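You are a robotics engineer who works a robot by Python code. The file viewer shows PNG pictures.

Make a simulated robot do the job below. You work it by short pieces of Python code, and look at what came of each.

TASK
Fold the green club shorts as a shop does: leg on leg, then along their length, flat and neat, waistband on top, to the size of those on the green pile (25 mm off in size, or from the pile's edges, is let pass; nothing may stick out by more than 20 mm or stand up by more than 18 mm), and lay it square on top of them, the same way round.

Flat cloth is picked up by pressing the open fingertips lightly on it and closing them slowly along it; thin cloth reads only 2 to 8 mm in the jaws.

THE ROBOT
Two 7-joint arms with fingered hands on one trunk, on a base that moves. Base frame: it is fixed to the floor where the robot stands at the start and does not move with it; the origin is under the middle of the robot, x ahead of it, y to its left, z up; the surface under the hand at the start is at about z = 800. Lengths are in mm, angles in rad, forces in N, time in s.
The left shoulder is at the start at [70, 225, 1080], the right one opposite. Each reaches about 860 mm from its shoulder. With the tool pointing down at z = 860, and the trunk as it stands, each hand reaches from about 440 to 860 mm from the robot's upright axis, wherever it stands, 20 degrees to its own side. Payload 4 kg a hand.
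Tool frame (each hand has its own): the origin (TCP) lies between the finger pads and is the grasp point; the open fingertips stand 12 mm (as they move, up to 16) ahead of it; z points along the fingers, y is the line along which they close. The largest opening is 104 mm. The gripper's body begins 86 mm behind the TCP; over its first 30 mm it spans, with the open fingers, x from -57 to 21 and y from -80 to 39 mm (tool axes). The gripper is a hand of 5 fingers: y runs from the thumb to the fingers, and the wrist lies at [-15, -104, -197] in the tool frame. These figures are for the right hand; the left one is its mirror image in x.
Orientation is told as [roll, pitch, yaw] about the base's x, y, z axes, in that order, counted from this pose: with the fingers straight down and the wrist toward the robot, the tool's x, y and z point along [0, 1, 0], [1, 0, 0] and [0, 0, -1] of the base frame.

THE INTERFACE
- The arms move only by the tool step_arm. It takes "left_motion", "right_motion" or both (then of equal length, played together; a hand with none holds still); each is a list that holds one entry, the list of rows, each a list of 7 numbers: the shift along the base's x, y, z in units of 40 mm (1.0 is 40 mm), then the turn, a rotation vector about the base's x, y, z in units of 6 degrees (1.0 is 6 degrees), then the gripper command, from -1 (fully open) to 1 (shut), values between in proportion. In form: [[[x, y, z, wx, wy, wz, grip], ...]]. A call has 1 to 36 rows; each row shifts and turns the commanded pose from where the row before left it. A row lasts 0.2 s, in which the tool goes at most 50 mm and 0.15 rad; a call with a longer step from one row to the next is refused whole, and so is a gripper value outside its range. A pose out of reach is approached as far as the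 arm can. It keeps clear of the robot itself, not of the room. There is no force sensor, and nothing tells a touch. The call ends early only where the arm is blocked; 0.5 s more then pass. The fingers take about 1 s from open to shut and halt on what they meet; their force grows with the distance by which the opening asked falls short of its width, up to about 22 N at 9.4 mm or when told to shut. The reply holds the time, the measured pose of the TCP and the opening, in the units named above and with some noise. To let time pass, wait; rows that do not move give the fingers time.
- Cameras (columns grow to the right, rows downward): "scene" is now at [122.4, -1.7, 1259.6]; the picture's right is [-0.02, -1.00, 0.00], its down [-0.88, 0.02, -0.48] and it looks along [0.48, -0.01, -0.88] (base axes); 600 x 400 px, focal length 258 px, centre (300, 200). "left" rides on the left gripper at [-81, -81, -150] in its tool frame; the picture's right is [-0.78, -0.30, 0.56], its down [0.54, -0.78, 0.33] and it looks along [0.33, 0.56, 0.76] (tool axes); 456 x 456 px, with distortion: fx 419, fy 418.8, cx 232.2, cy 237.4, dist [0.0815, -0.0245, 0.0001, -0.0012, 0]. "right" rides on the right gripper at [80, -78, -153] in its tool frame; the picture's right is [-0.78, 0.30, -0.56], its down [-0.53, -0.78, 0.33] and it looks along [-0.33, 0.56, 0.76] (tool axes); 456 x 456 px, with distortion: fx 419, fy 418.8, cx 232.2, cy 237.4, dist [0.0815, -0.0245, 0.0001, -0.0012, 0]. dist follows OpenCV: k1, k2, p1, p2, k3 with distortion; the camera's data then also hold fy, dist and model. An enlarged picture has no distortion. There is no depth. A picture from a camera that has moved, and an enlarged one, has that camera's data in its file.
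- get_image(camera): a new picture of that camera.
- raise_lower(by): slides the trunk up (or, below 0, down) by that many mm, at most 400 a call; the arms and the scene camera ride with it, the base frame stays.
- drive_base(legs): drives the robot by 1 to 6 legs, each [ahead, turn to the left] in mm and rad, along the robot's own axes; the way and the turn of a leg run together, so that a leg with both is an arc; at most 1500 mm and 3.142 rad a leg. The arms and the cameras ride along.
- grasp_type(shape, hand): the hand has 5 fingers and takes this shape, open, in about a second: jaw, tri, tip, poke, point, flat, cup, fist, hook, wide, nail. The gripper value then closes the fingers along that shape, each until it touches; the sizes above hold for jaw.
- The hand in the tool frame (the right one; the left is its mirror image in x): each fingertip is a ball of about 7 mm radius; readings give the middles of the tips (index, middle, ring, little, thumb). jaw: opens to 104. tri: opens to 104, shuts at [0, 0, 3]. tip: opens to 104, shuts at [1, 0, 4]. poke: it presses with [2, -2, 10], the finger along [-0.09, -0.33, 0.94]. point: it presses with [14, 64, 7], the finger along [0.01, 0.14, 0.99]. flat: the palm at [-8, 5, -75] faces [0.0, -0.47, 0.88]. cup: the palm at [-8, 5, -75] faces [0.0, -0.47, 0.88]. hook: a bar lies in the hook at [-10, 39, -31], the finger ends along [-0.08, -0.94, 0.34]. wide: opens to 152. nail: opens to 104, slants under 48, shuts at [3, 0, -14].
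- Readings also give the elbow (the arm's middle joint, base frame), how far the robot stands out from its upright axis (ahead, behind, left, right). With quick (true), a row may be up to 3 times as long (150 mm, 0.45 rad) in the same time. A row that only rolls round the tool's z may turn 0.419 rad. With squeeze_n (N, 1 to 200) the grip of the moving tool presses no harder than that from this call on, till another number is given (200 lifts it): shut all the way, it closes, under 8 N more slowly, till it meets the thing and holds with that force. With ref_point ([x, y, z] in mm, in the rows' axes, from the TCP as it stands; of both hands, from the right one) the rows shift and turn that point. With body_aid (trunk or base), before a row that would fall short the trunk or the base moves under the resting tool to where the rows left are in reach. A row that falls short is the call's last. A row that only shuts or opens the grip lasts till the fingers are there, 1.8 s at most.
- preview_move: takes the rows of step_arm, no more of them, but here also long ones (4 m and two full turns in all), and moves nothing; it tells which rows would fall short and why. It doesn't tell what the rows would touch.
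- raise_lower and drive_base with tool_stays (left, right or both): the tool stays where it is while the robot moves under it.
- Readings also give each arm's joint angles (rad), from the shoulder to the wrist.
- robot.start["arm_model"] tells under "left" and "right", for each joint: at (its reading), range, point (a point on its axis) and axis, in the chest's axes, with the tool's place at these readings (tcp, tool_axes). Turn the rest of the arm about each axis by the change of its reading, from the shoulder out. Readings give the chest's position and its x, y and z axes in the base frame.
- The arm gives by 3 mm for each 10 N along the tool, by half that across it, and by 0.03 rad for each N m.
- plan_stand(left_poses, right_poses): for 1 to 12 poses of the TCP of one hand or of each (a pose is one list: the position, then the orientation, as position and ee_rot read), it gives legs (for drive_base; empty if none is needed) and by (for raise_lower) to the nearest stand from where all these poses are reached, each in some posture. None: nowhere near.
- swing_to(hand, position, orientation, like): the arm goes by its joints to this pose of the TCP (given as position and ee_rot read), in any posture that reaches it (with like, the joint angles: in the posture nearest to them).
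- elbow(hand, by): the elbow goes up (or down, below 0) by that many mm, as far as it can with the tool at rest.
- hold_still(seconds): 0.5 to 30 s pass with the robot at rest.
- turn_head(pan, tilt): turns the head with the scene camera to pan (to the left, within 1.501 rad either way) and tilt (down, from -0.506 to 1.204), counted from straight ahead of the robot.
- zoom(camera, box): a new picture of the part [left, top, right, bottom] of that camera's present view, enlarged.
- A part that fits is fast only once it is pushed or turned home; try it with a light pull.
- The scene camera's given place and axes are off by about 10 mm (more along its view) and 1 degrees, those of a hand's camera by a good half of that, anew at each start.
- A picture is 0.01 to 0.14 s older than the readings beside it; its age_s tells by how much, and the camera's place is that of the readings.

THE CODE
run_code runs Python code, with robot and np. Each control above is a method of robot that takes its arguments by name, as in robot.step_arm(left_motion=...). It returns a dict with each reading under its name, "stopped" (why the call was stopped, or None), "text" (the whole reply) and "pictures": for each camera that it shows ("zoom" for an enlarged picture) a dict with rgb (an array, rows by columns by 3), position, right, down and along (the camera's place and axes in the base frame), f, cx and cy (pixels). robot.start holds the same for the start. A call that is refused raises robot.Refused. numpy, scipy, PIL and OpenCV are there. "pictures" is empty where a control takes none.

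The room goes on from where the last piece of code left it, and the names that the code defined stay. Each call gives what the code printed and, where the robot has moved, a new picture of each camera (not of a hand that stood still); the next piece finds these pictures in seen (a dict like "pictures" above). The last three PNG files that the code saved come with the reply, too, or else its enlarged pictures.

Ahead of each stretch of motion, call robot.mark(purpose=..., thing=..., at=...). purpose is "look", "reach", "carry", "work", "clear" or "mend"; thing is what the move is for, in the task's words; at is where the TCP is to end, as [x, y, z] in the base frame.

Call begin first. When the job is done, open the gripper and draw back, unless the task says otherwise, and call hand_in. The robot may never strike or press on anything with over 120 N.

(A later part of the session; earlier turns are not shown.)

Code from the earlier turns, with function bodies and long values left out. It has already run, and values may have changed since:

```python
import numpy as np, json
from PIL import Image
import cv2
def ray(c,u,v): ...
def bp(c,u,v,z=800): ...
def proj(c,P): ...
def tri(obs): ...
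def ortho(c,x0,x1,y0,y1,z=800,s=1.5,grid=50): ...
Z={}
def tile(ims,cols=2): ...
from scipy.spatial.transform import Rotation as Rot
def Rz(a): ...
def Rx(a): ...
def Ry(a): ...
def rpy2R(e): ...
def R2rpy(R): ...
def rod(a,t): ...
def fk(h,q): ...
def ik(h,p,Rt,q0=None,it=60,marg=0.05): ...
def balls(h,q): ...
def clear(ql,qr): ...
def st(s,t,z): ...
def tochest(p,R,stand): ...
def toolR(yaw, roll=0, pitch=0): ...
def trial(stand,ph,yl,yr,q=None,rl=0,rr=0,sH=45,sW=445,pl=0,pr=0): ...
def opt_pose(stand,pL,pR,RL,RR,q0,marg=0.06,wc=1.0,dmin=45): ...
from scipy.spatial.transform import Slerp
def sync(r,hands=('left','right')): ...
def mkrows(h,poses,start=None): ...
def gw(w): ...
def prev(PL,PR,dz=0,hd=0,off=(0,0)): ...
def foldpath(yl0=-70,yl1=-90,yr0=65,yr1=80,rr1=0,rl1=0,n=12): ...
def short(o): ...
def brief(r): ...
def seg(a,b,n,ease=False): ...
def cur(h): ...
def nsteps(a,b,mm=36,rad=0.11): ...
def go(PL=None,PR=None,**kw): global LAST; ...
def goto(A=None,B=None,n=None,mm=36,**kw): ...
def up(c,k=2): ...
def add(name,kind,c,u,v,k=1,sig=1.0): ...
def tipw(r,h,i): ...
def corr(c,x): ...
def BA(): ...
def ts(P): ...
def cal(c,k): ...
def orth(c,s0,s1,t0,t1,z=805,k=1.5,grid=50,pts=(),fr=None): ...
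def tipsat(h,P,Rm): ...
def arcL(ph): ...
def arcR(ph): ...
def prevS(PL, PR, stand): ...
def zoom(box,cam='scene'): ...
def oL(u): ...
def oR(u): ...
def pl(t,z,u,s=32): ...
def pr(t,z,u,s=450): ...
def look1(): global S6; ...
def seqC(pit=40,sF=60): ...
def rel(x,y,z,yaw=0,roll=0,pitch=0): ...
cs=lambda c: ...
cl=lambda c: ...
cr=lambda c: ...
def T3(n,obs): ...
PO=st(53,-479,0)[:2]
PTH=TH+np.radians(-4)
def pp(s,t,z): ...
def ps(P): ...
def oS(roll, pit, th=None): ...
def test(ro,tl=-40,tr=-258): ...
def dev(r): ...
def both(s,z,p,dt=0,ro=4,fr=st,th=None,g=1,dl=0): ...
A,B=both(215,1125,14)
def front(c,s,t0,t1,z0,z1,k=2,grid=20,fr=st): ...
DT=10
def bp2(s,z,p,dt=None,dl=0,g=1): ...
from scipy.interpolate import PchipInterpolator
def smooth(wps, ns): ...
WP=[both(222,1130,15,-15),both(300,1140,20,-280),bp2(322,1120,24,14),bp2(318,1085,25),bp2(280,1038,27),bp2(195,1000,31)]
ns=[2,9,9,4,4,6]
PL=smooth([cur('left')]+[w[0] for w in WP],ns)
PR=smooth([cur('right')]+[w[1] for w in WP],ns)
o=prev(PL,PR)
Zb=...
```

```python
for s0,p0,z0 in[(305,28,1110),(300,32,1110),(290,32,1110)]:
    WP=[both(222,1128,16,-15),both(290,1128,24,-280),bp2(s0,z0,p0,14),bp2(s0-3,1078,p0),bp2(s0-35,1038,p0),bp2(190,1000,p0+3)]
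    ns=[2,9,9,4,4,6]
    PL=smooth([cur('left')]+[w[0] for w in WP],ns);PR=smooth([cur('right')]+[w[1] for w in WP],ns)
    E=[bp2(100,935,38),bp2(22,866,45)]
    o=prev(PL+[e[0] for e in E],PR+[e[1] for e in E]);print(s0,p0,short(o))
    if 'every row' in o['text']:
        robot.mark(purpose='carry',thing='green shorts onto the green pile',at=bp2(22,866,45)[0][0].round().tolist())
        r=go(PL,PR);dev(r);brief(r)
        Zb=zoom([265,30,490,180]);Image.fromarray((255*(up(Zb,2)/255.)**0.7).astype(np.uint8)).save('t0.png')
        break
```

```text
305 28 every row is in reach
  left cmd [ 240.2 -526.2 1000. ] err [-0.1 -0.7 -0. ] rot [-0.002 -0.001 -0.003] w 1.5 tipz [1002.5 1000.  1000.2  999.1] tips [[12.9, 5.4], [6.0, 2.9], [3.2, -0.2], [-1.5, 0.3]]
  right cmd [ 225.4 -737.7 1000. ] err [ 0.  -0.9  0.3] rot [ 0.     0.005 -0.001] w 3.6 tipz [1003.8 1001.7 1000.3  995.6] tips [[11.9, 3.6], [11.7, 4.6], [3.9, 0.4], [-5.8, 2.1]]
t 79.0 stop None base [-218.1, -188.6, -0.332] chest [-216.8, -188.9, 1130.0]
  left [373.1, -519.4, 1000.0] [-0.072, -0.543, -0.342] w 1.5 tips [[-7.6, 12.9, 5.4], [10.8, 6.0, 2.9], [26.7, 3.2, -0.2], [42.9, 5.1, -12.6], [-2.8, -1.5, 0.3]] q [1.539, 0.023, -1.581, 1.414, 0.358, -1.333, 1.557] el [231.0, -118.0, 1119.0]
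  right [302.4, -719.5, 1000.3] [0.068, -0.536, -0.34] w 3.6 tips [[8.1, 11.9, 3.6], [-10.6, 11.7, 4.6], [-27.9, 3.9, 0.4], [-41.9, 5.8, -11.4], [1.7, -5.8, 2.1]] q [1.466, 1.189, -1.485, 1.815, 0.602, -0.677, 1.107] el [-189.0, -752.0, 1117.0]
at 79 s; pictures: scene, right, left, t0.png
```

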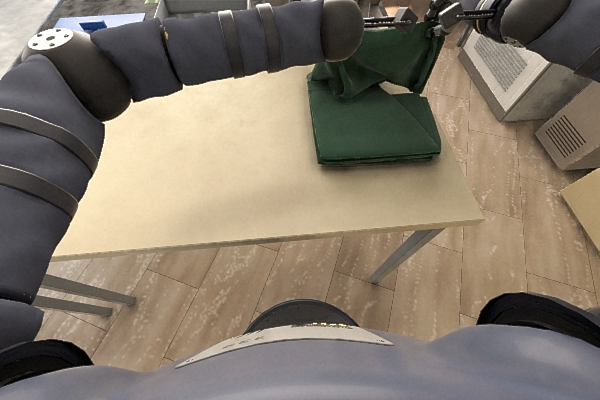

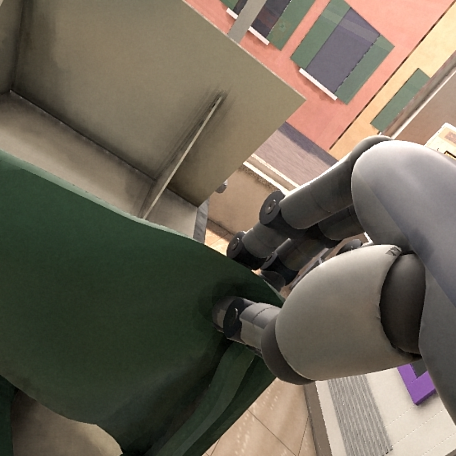

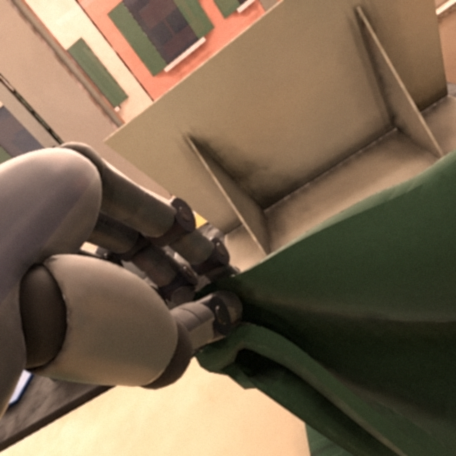

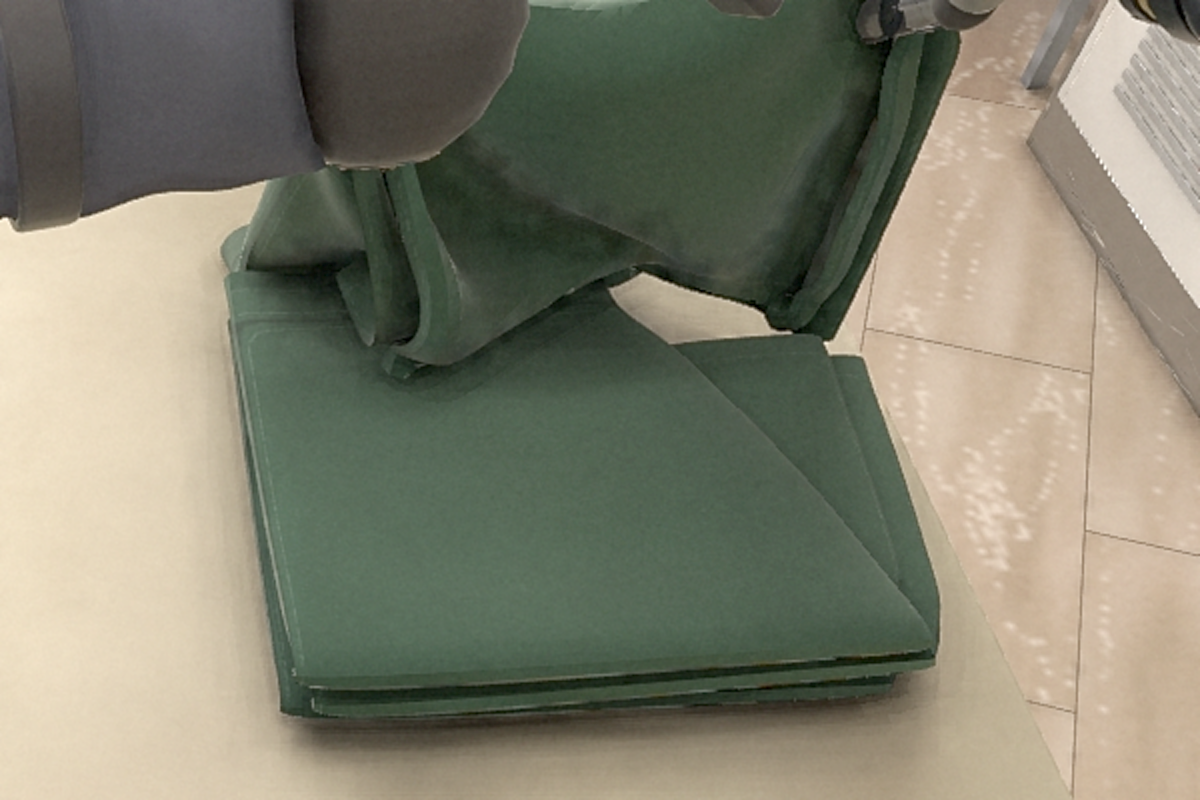

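```python
def gam(im,g=0.6): return (255*(im/255.)**g).astype(np.uint8)
L13=seen['left'];R13=seen['right'];S13=seen['scene']
a=zoom([298,52,388,112]);b=zoom([365,5,470,105])
Image.fromarray(gam(up(a,2))).save('t0.png')
Image.fromarray(gam(tile([up(L13,1.7),up(R13,1.7)]))).save('t1.png')
Image.fromarray(gam(up(b,2))).save('t2.png')
for n,u,v in[('inner corner',400,378),('outer hem corner',830,338),('mid hem',640,268),('waist',222,250)]:
    print(n,[ps(bp(cs(Zb),u/2,v/2,z)).round() for z in(810,830,846,860)])
```

```text
inner corner [array([218., -82., 810.]), array([195., -75., 830.]), array([176., -71., 846.]), array([160., -66., 860.])]
outer hem corner [array([ 226., -312.,  810.]), array([ 202., -296.,  830.]), array([ 183., -284.,  846.]), array([ 167., -273.,  860.])]
mid hem [array([ 292., -226.,  810.]), array([ 266., -214.,  830.]), array([ 245., -205.,  846.]), array([ 226., -196.,  860.])]
waist [array([331.,   1., 810.]), array([303.,   4., 830.]), array([281.,   6., 846.]), array([261.,   8., 860.])]
at 80 s; pictures: t0.png, t1.png, t2.png
```

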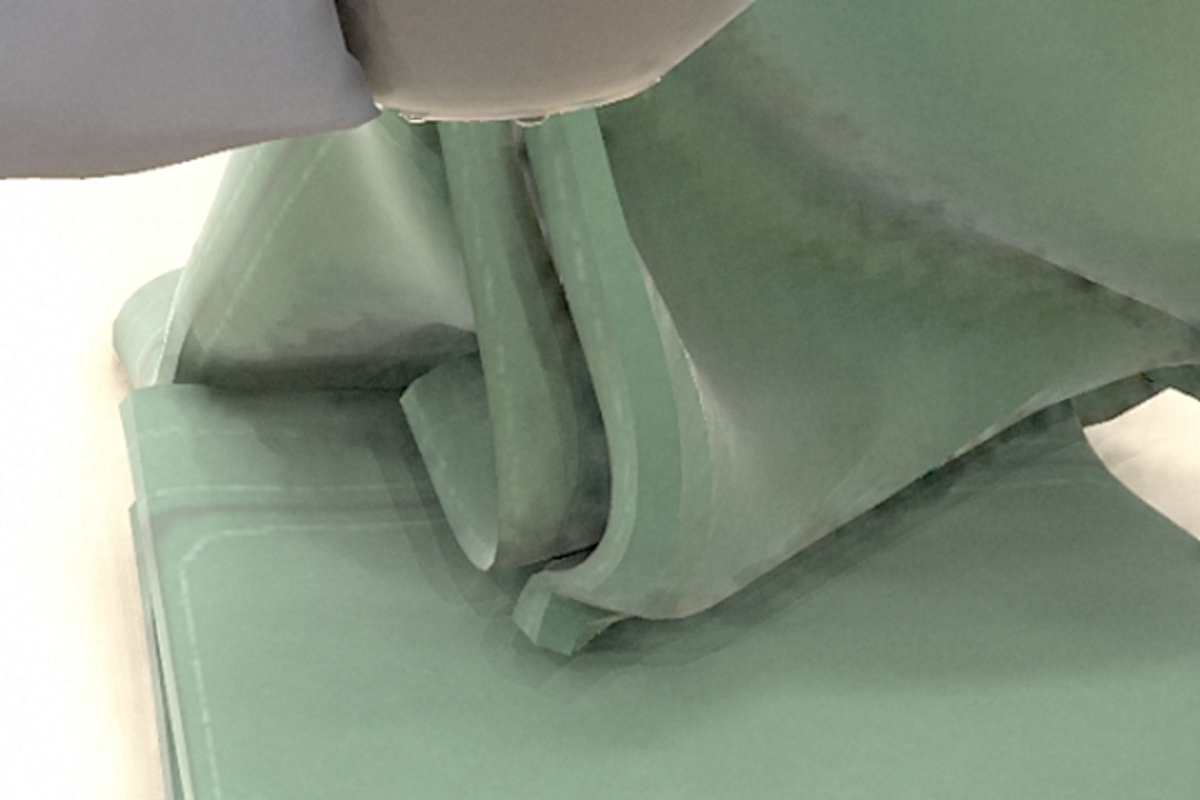

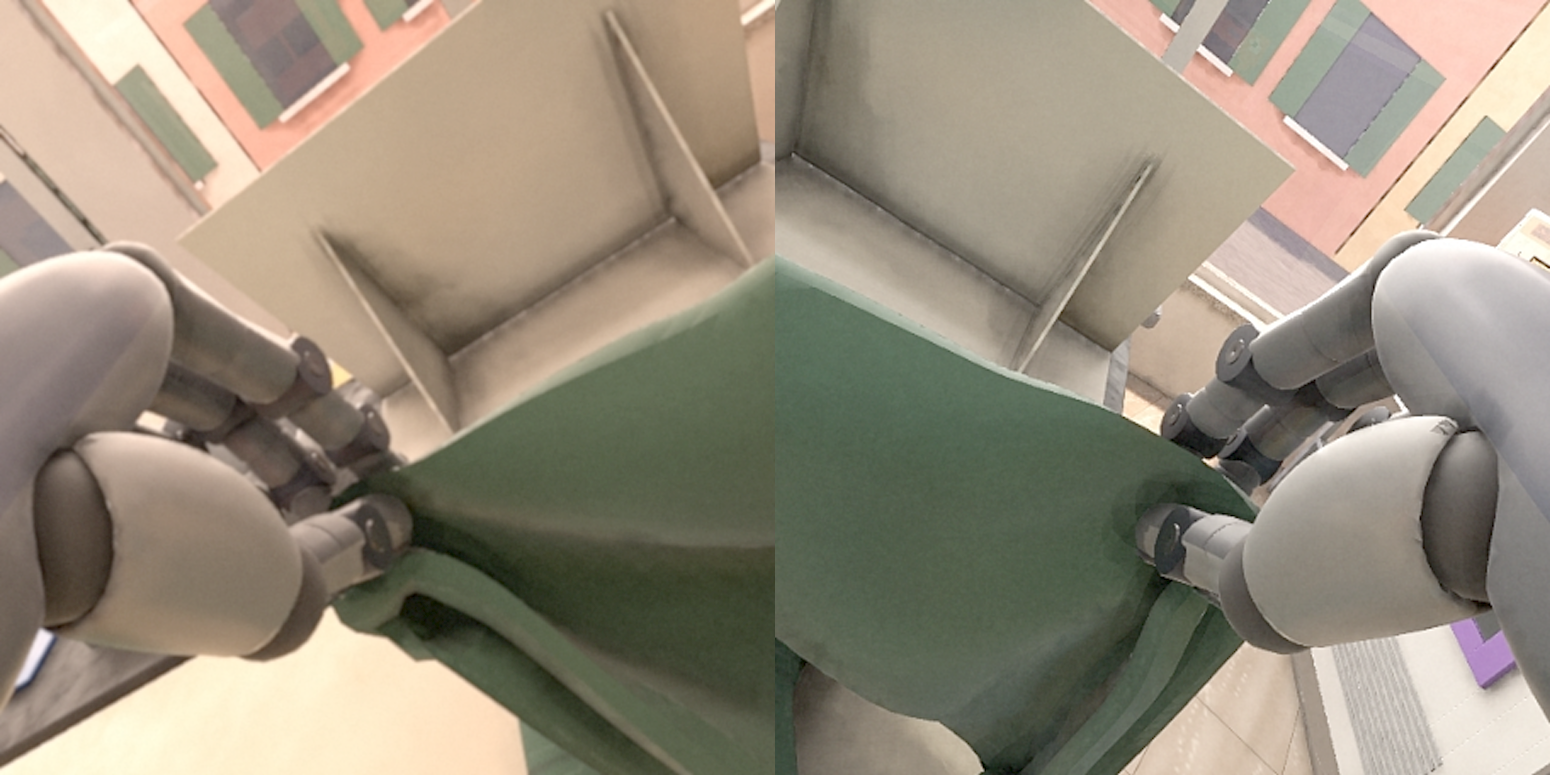

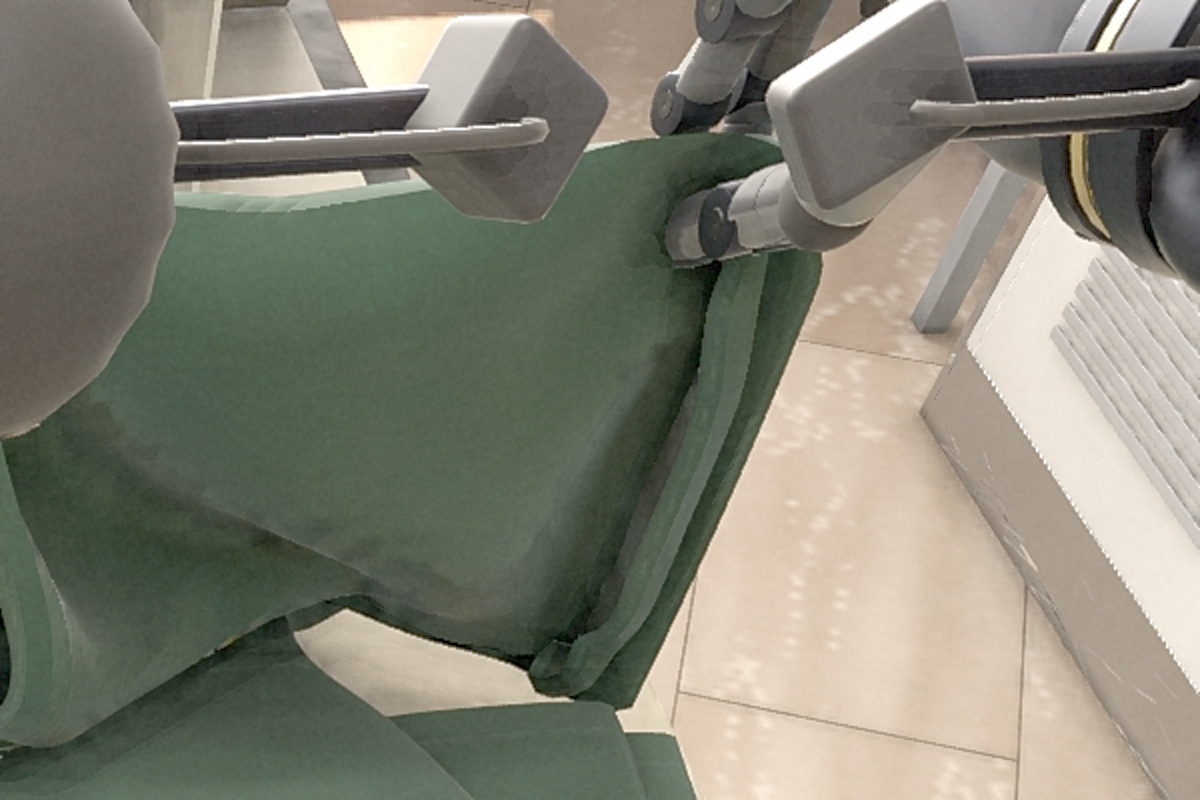

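```python
A,B=bp2(120,985,33)
r=go(seg(cur('left'),A,6,True),seg(cur('right'),B,6,True));dev(r)
def lookp():
    global Zb
    Zb=zoom([265,30,490,180]);Image.fromarray(gam(up(Zb,2),0.7)).save('t0.png')
lookp()
```

```text
left cmd [ 170.3 -521.3  985. ] err [ 0.2 -0.4  0.7] rot [-0.001 -0.003  0.003] w 1.5 tipz [988.7 985.9 986.1 984.8] tips [[12.9, 5.4], [6.0, 2.9], [3.2, -0.2], [-1.5, 0.3]]
  right cmd [ 155.5 -732.8  985. ] err [-0.  -0.8  0.4] rot [ 0.001 -0.004 -0.002] w 3.6 tipz [989.4 987.3 985.5 980.6] tips [[11.9, 3.6], [11.7, 4.6], [3.9, 0.4], [-5.8, 2.1]]
at 81 s; pictures: scene, right, left, t0.png
```

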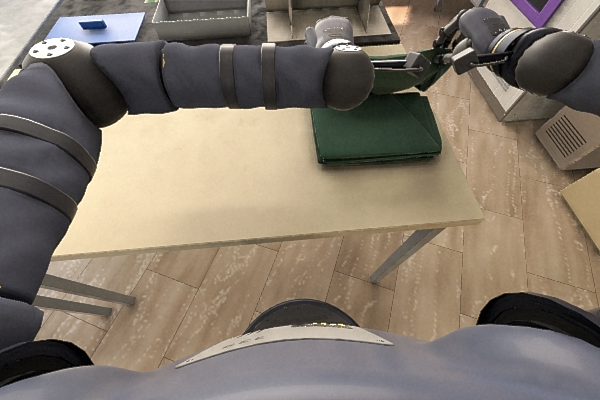

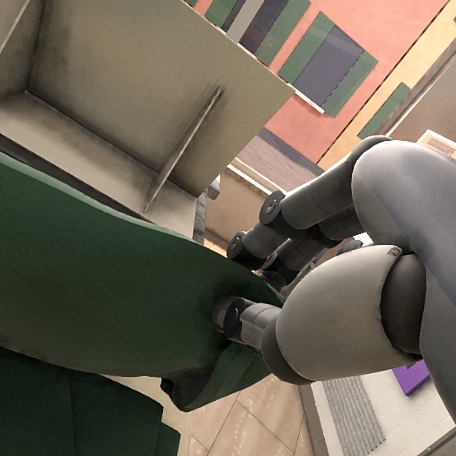

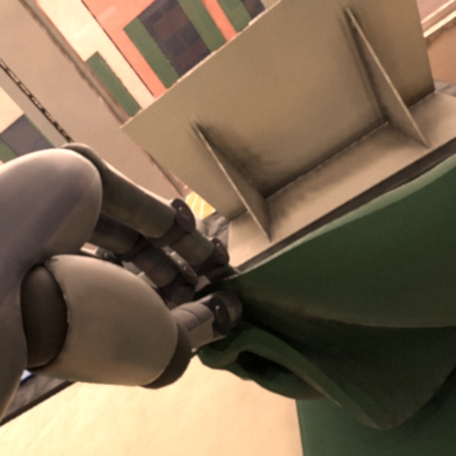

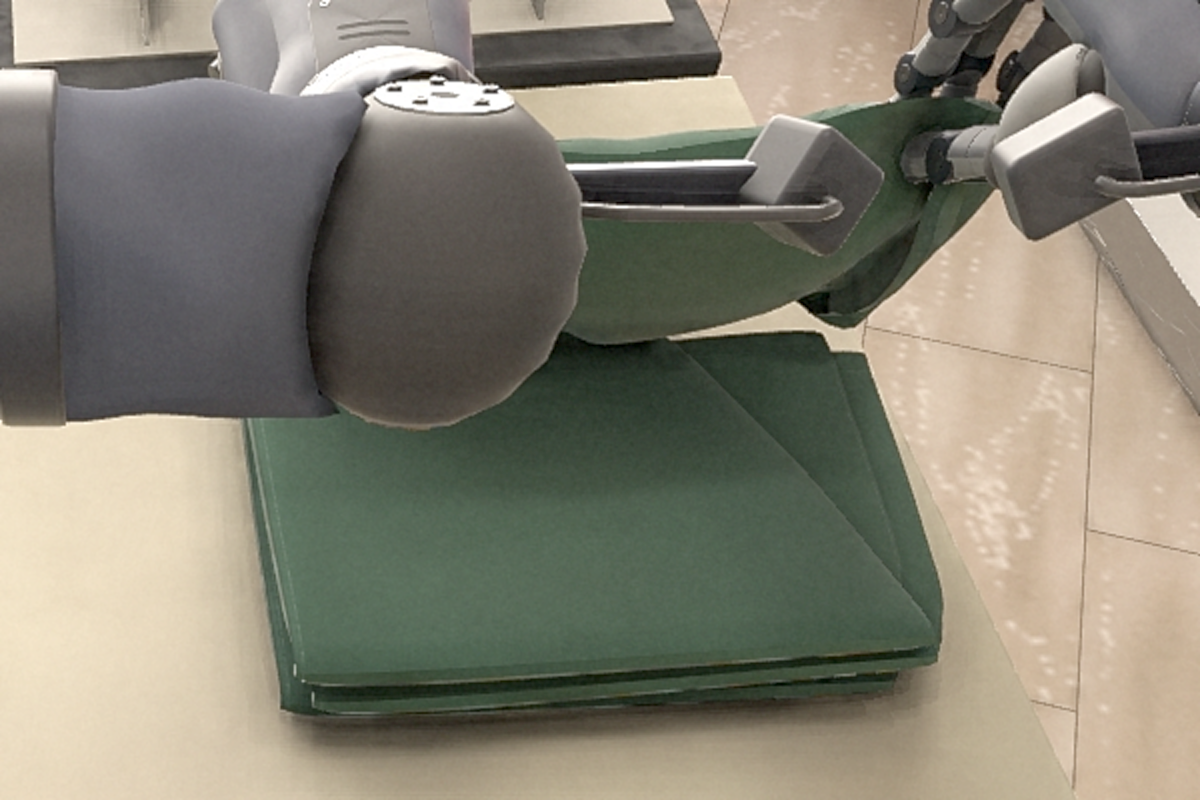

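```python
L14=seen['left'];R14=seen['right']
a=zoom([190,240,456,456],'left');b=zoom([0,230,300,456],'right')
Image.fromarray(gam(tile([up(a,1.8),up(b,1.8)]),0.45)).save('t0.png')
P,e=tri([(cs(Zb),848/2,327/2),(cr(R14),184,411)]);print(ps(P),e)
P,e=tri([(cs(Zb),800/2,302/2),(cr(R14),161,382)]);print(ps(P),e)
print(ps(bp(cl(L14),382,430,848)),ps(bp(cl(L14),382,430,860)))
```

```text
[ 210.46957134 -309.55923392  825.91885044] [array([0.6, 0.8]), array([-0.3, -1.3])]
[ 211.43927877 -278.60063352  841.99361869] [array([0.5, 1.1]), array([ 0.1, -1.5])]
[142.6626258  -53.49332973 848.        ] [133.22446892 -56.54612611 860.        ]
at 82 s; pictures: t0.png
```

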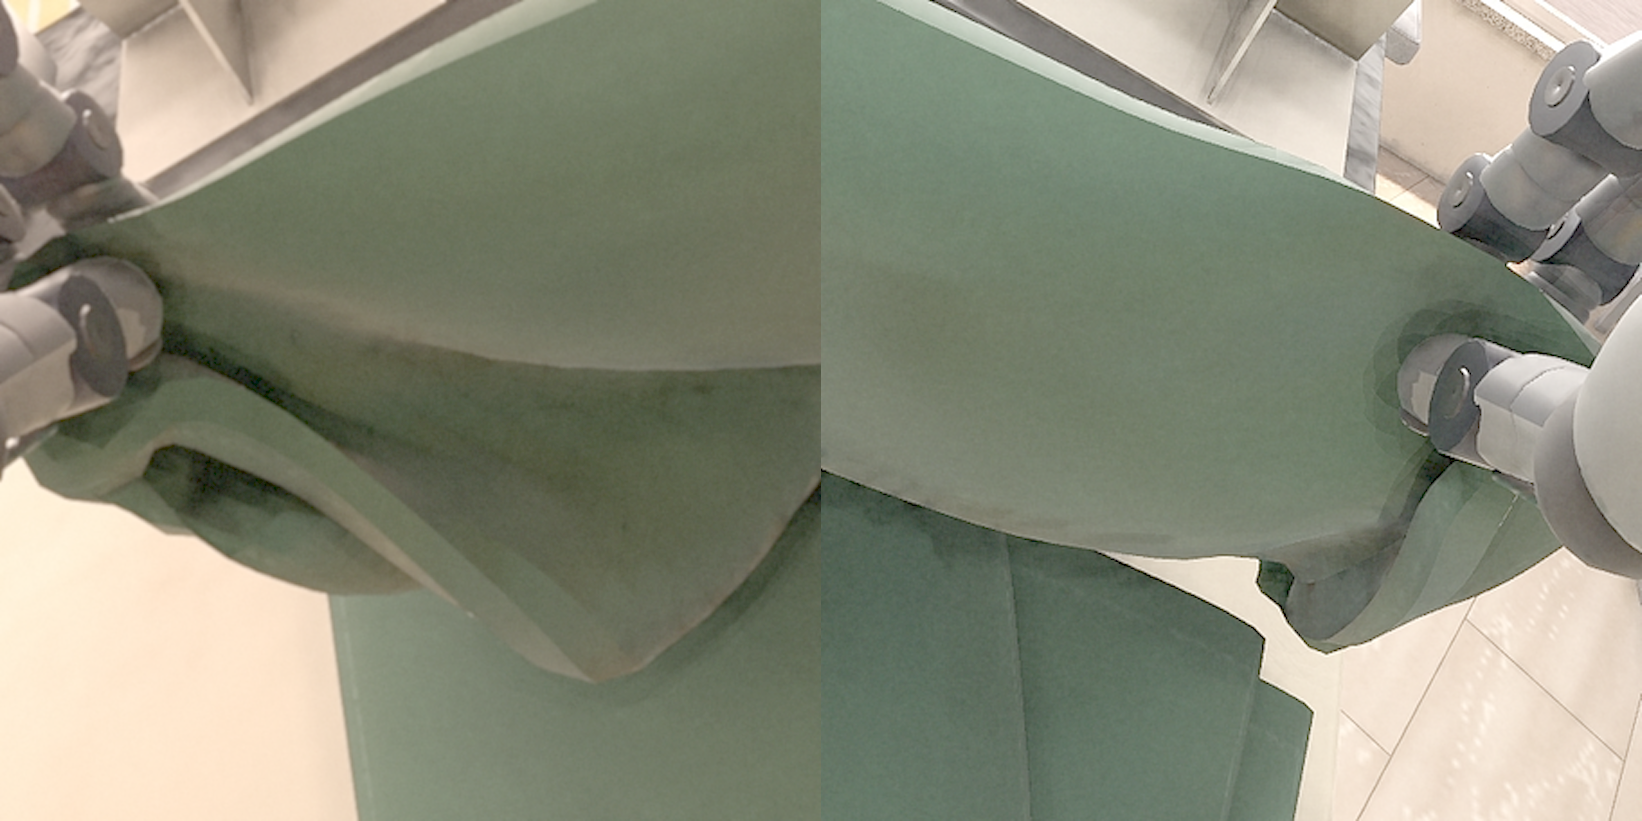

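```python
A,B=bp2(48,895,43)
PL=seg(cur('left'),A,9,True);PR=seg(cur('right'),B,9,True)
o=prev(PL,PR);print(short(o))
if 'every row' in o['text']:
    r=go(PL,PR);dev(r);brief(r);lookp()
```

```text
every row is in reach
  left cmd [  98.5 -516.3  895. ] err [ 0.2 -0.3  0.6] rot [-0.001  0.001 -0.   ] w 1.5 tipz [900.9 897.  896.5 894.5] tips [[12.9, 5.4], [6.0, 2.9], [3.2, -0.2], [-1.5, 0.3]]
  right cmd [  83.7 -727.7  895. ] err [ 0.5 -1.2  0.2] rot [-0.002  0.004  0.002] w 3.6 tipz [901.  899.3 896.2 889.8] tips [[11.9, 3.6], [11.7, 4.6], [3.9, 0.4], [-5.8, 2.1]]
t 85.2 stop None base [-218.1, -188.6, -0.332] chest [-216.5, -188.9, 1128.3]
  left [239.6, -471.7, 895.6] [-0.072, -0.75, -0.339] w 1.5 tips [[-7.6, 12.9, 5.4], [10.8, 6.0, 2.9], [26.7, 3.2, -0.2], [42.9, 5.1, -12.6], [-2.8, -1.5, 0.3]] q [1.337, -0.009, -1.881, 1.806, -0.077, -1.773, 1.906] el [218.0, -124.0, 1046.0]
  right [168.9, -672.5, 895.2] [0.065, -0.747, -0.335] w 3.6 tips [[8.1, 11.9, 3.6], [-10.6, 11.7, 4.6], [-27.9, 3.9, 0.4], [-41.9, 5.8, -11.4], [1.7, -5.8, 2.1]] q [1.04, 1.485, -1.627, 2.224, -0.6, -0.782, 2.046] el [-293.0, -746.0, 1103.0]
at 85 s; pictures: scene, right, left, t0.png
```

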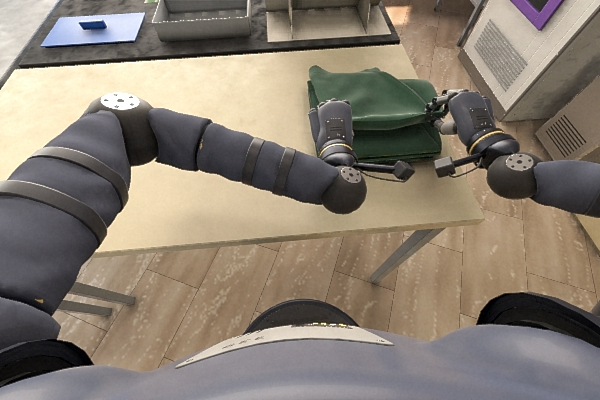

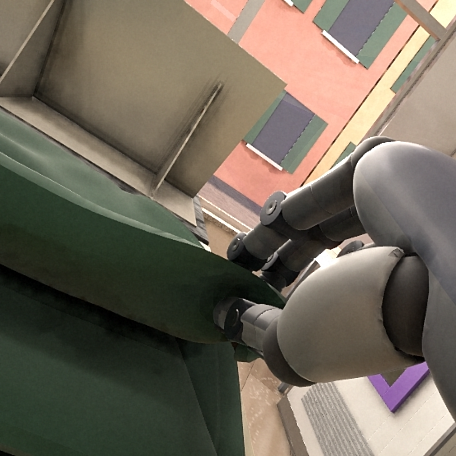

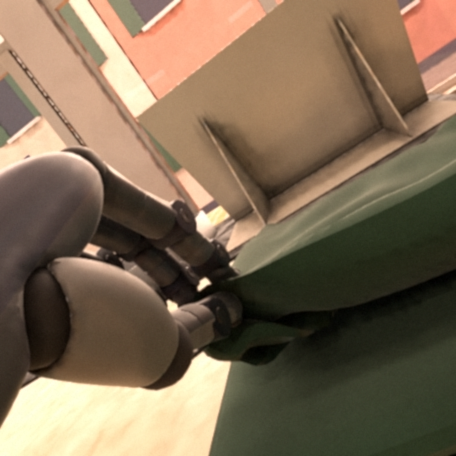

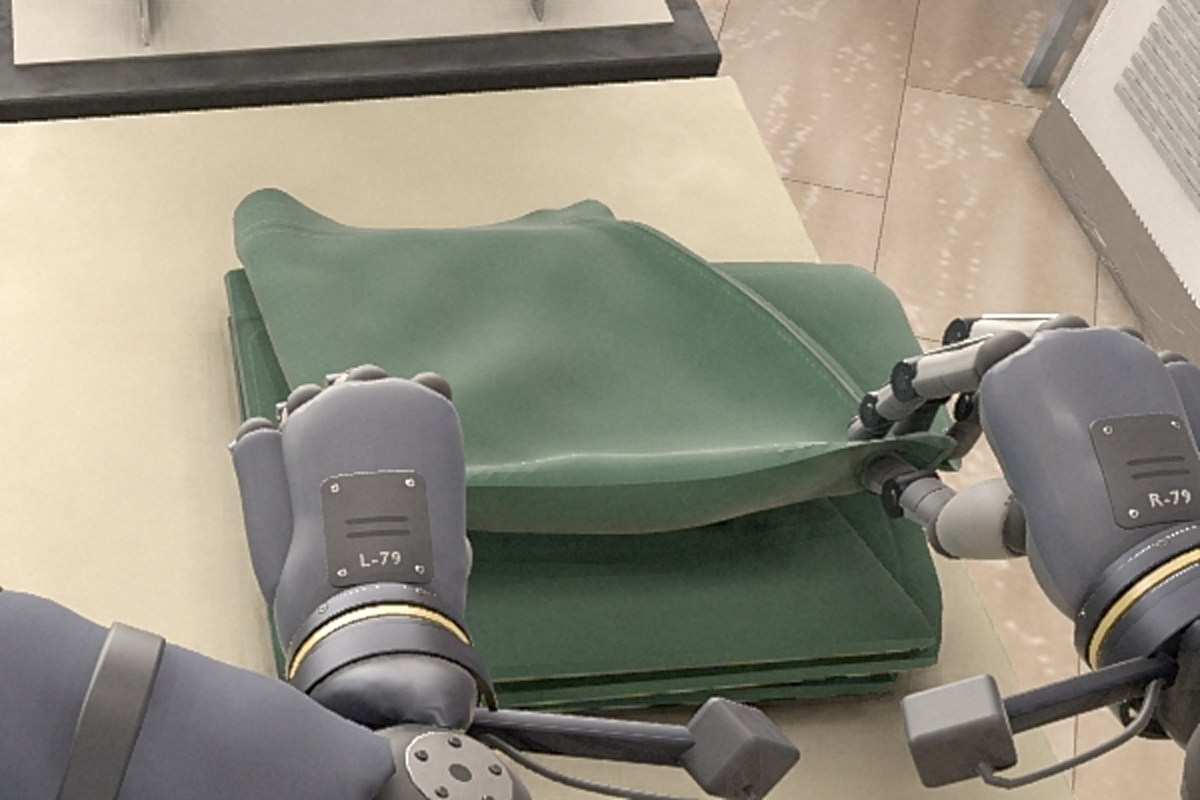

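```python
FR=(PO,PTH)
PILE=[(0,2),(262,5),(258,-187),(222,-187),(190,-205),(198,-305),(20,-290),(0,-275)]
def orthp(c,z,k=2.4,g=0.7,s0=-60,s1=340,t0=-360,t1=60):
    im=gam(orth(c,s0,s1,t0,t1,z=z,k=k,grid=0,fr=FR),g)
    for x in range(-60,int(s1),20):
        r_=int((s1-x)*k);im[r_:r_+1]=im[r_:r_+1]*0.8+np.array([255,0,0])*0.2;cv2.putText(im,str(x),(2,r_-2),0,0.4,(0,0,255),1)
    for y in range(-340,int(t1),20):
        r_=int((t1-y)*k);im[:,r_:r_+1]=im[:,r_:r_+1]*0.8+np.array([255,0,0])*0.2;cv2.putText(im,str(y),(r_+2,12),0,0.35,(0,0,255),1)
    cv2.polylines(im,[np.array([[(t1-t)*k,(s1-s)*k] for s,t in PILE],np.int32)],True,(255,255,0),1)
    return im
Zq=zoom([285,50,480,180])
Image.fromarray(tile([orthp(cs(Z['pile']),843,k=1.9),orthp(cs(Zq),862,k=1.9)])).save('t0.png')
Image.fromarray(gam(tile([up(seen['left'],1.7),up(seen['right'],1.7)]),0.5)).save('t1.png')
```

```text
at 85 s; pictures: t0.png, t1.png
```

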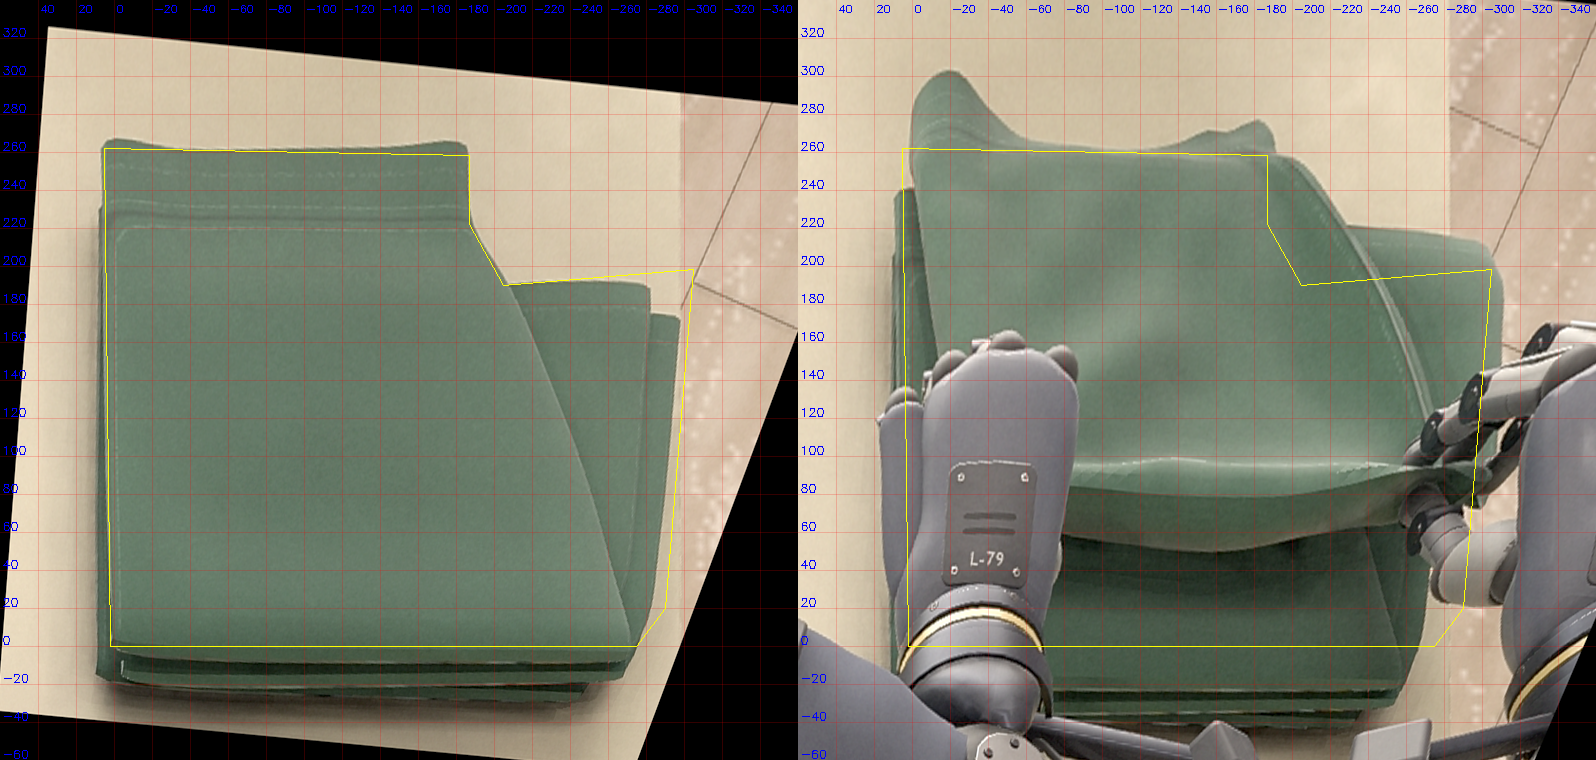

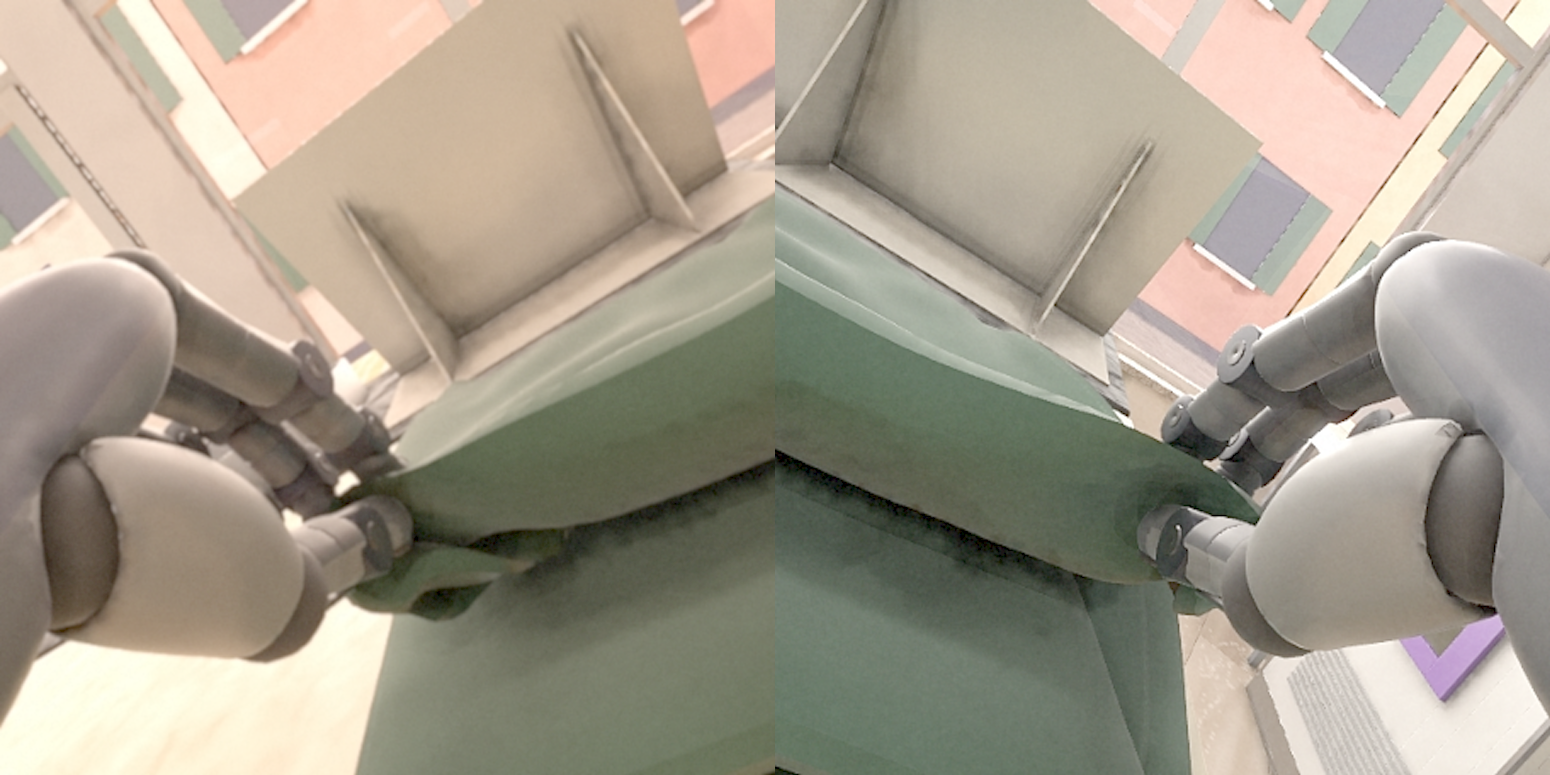

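```python
A1,B1=bp2(28,886,45,17);A,B=bp2(13,873,46,19)
PL=smooth([cur('left'),A1,A],[3,3]);PR=smooth([cur('right'),B1,B],[3,3])
o=prev(PL,PR);print(short(o))
if 'every row' in o['text']:
    r=go(PL,PR);dev(r);brief(r)
    Zq=zoom([285,50,480,180])
    Image.fromarray(tile([gam(up(Zq,1.5),0.7),orthp(cs(Zq),862,k=1.9)])).save('t0.png')
    Image.fromarray(gam(tile([up(robot.get_image(camera=h)['pictures'][h],1.7) for h in('left','right')]),0.5)).save('t1.png')
```

```text
every row is in reach
  left cmd [  64.2 -504.8  873. ] err [-0.   0.   0.9] rot [ 0.    -0.003  0.002] w 1.8 tipz [879.8 875.7 875.1 872.7] tips [[12.9, 5.4], [6.0, 2.9], [3.2, -0.2], [-1.5, 0.3]]
  right cmd [  49.4 -716.3  873. ] err [ 0.7 -1.3  0.5] rot [-0.005 -0.004  0.002] w 3.6 tipz [880.  878.3 874.8 867.9] tips [[11.9, 3.6], [11.7, 4.6], [3.9, 0.4], [-5.8, 2.1]]
t 86.9 stop None base [-218.1, -188.7, -0.332] chest [-216.6, -188.8, 1129.0]
  left [209.5, -451.2, 873.9] [-0.068, -0.806, -0.34] w 1.8 tips [[-7.6, 12.9, 5.4], [10.8, 6.0, 2.9], [26.7, 3.2, -0.2], [42.9, 5.1, -12.6], [-2.8, -1.5, 0.3]] q [1.243, -0.014, -1.946, 1.861, -0.223, -1.883, 1.911] el [208.0, -122.0, 1016.0]
  right [139.1, -652.5, 873.5] [0.065, -0.808, -0.335] w 3.6 tips [[8.1, 11.9, 3.6], [-10.6, 11.7, 4.6], [-27.9, 3.9, 0.4], [-41.9, 5.8, -11.4], [1.7, -5.8, 2.1]] q [0.925, 1.487, -1.695, 2.264, -0.859, -0.93, 2.189] el [-297.0, -745.0, 1099.0]
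at 87 s; pictures: scene, right, left, t0.png, t1.png
```

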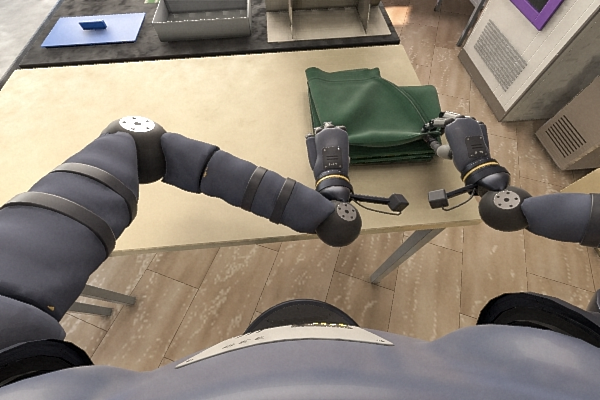

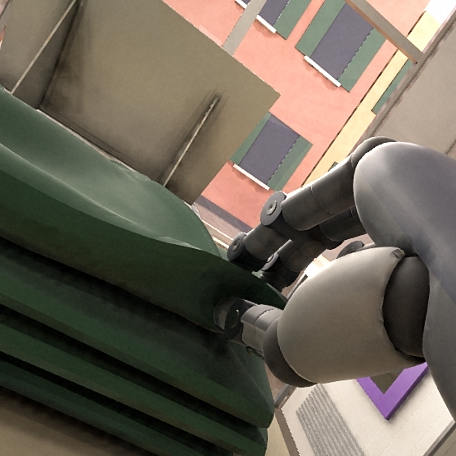

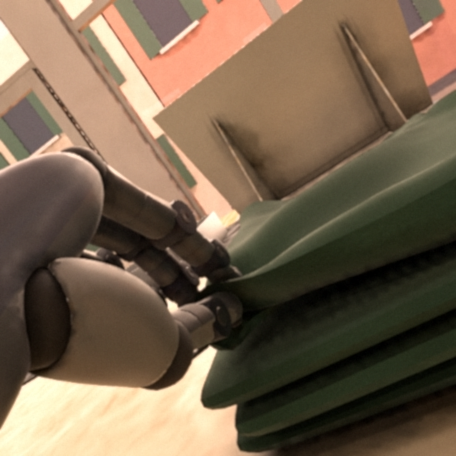

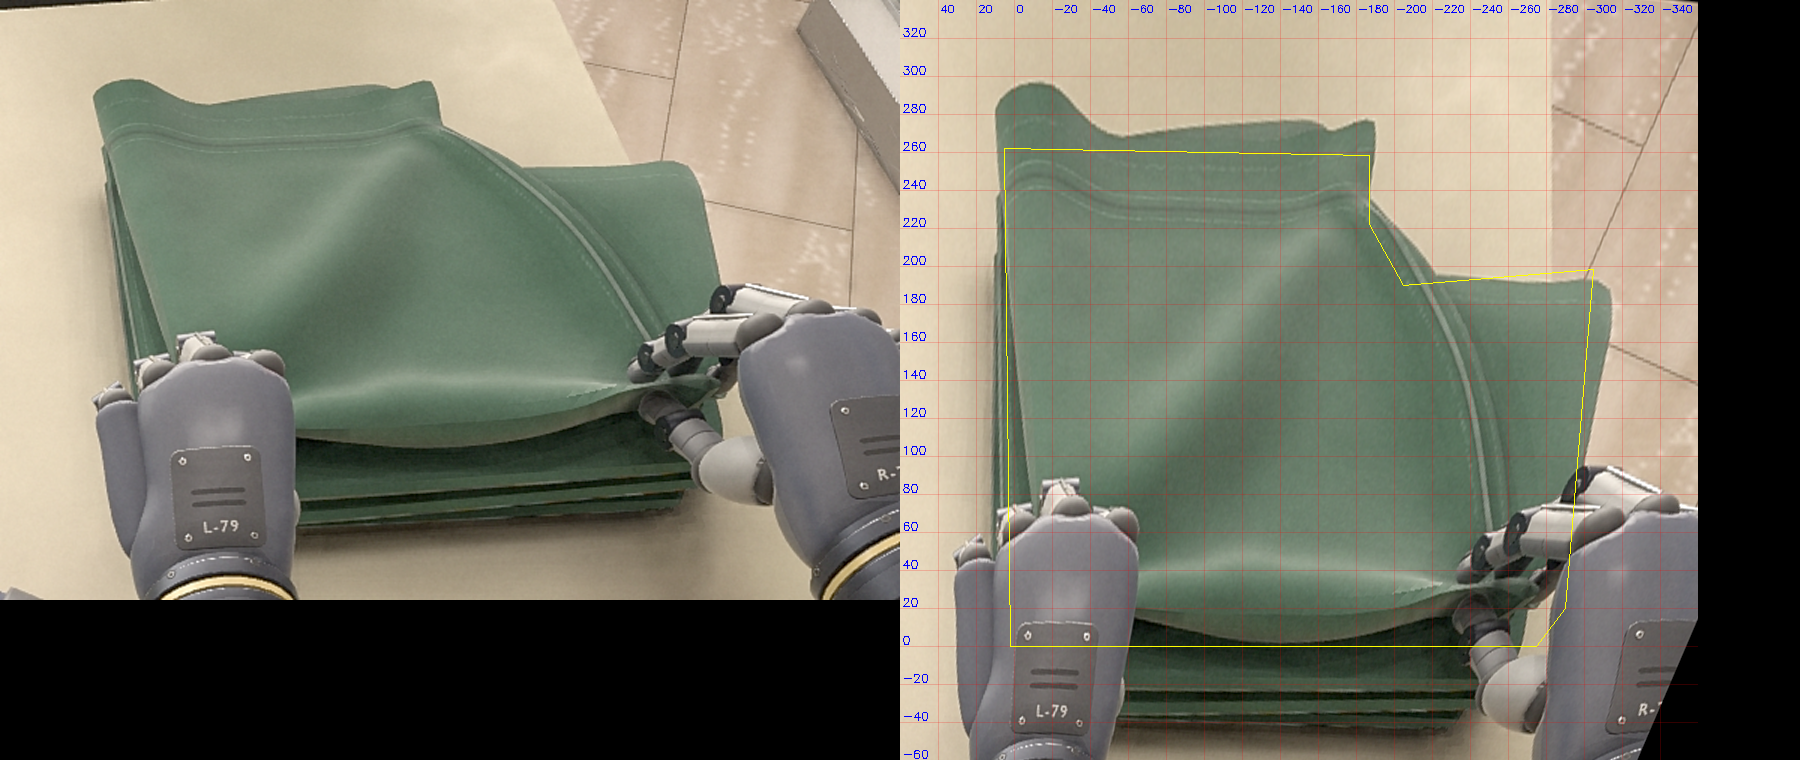

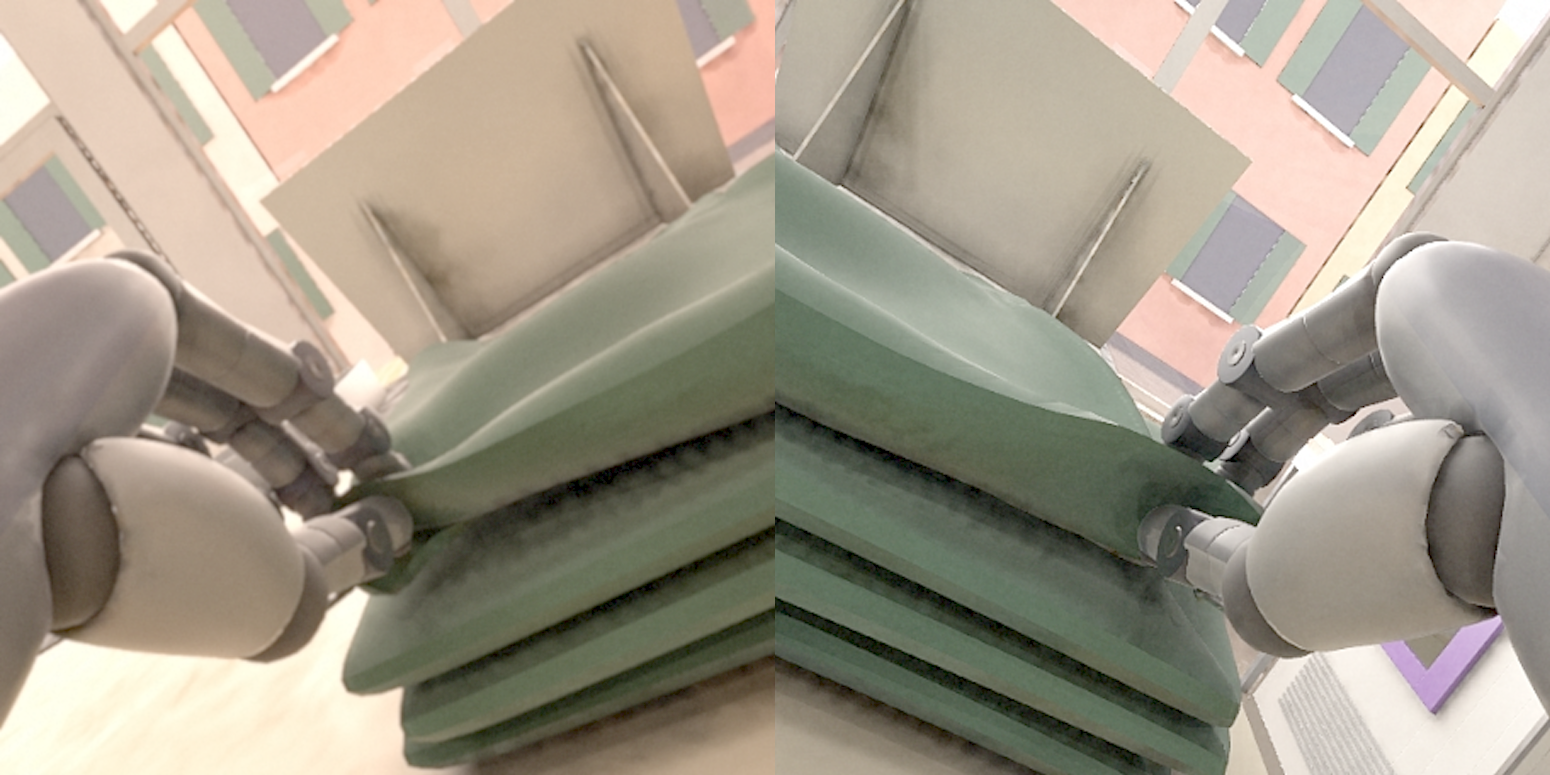

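```python
A,B=bp2(1,868,48,18,dl=6)
PL=seg(cur('left'),A,4,True);PR=seg(cur('right'),B,4,True)
o=prev(PL,PR);print(short(o))
def lookq():
    global Zq
    Zq=zoom([285,50,480,180])
    Image.fromarray(tile([gam(up(Zq,1.5),0.7),orthp(cs(Zq),862,k=1.9)])).save('t0.png')
    Image.fromarray(gam(tile([up(robot.get_image(camera=h)['pictures'][h],1.7) for h in('left','right')]),0.5)).save('t1.png')
if 'every row' in o['text']:
    r=go(PL,PR);dev(r);lookq()
```

```text
every row is in reach
  left cmd [  58.2 -505.4  868. ] err [0.2 0.3 1. ] rot [0.002 0.005 0.003] w 1.8 tipz [875.3 871.  870.2 867.8] tips [[12.9, 5.4], [6.0, 2.9], [3.2, -0.2], [-1.5, 0.3]]
  right cmd [  37.4 -716.5  868. ] err [ 0.6 -1.3  0.4] rot [0.004 0.    0.002] w 3.6 tipz [875.2 873.5 869.6 862.8] tips [[11.9, 3.6], [11.7, 4.6], [3.9, 0.4], [-5.8, 2.1]]
at 88 s; pictures: scene, right, left, t0.png, t1.png
```

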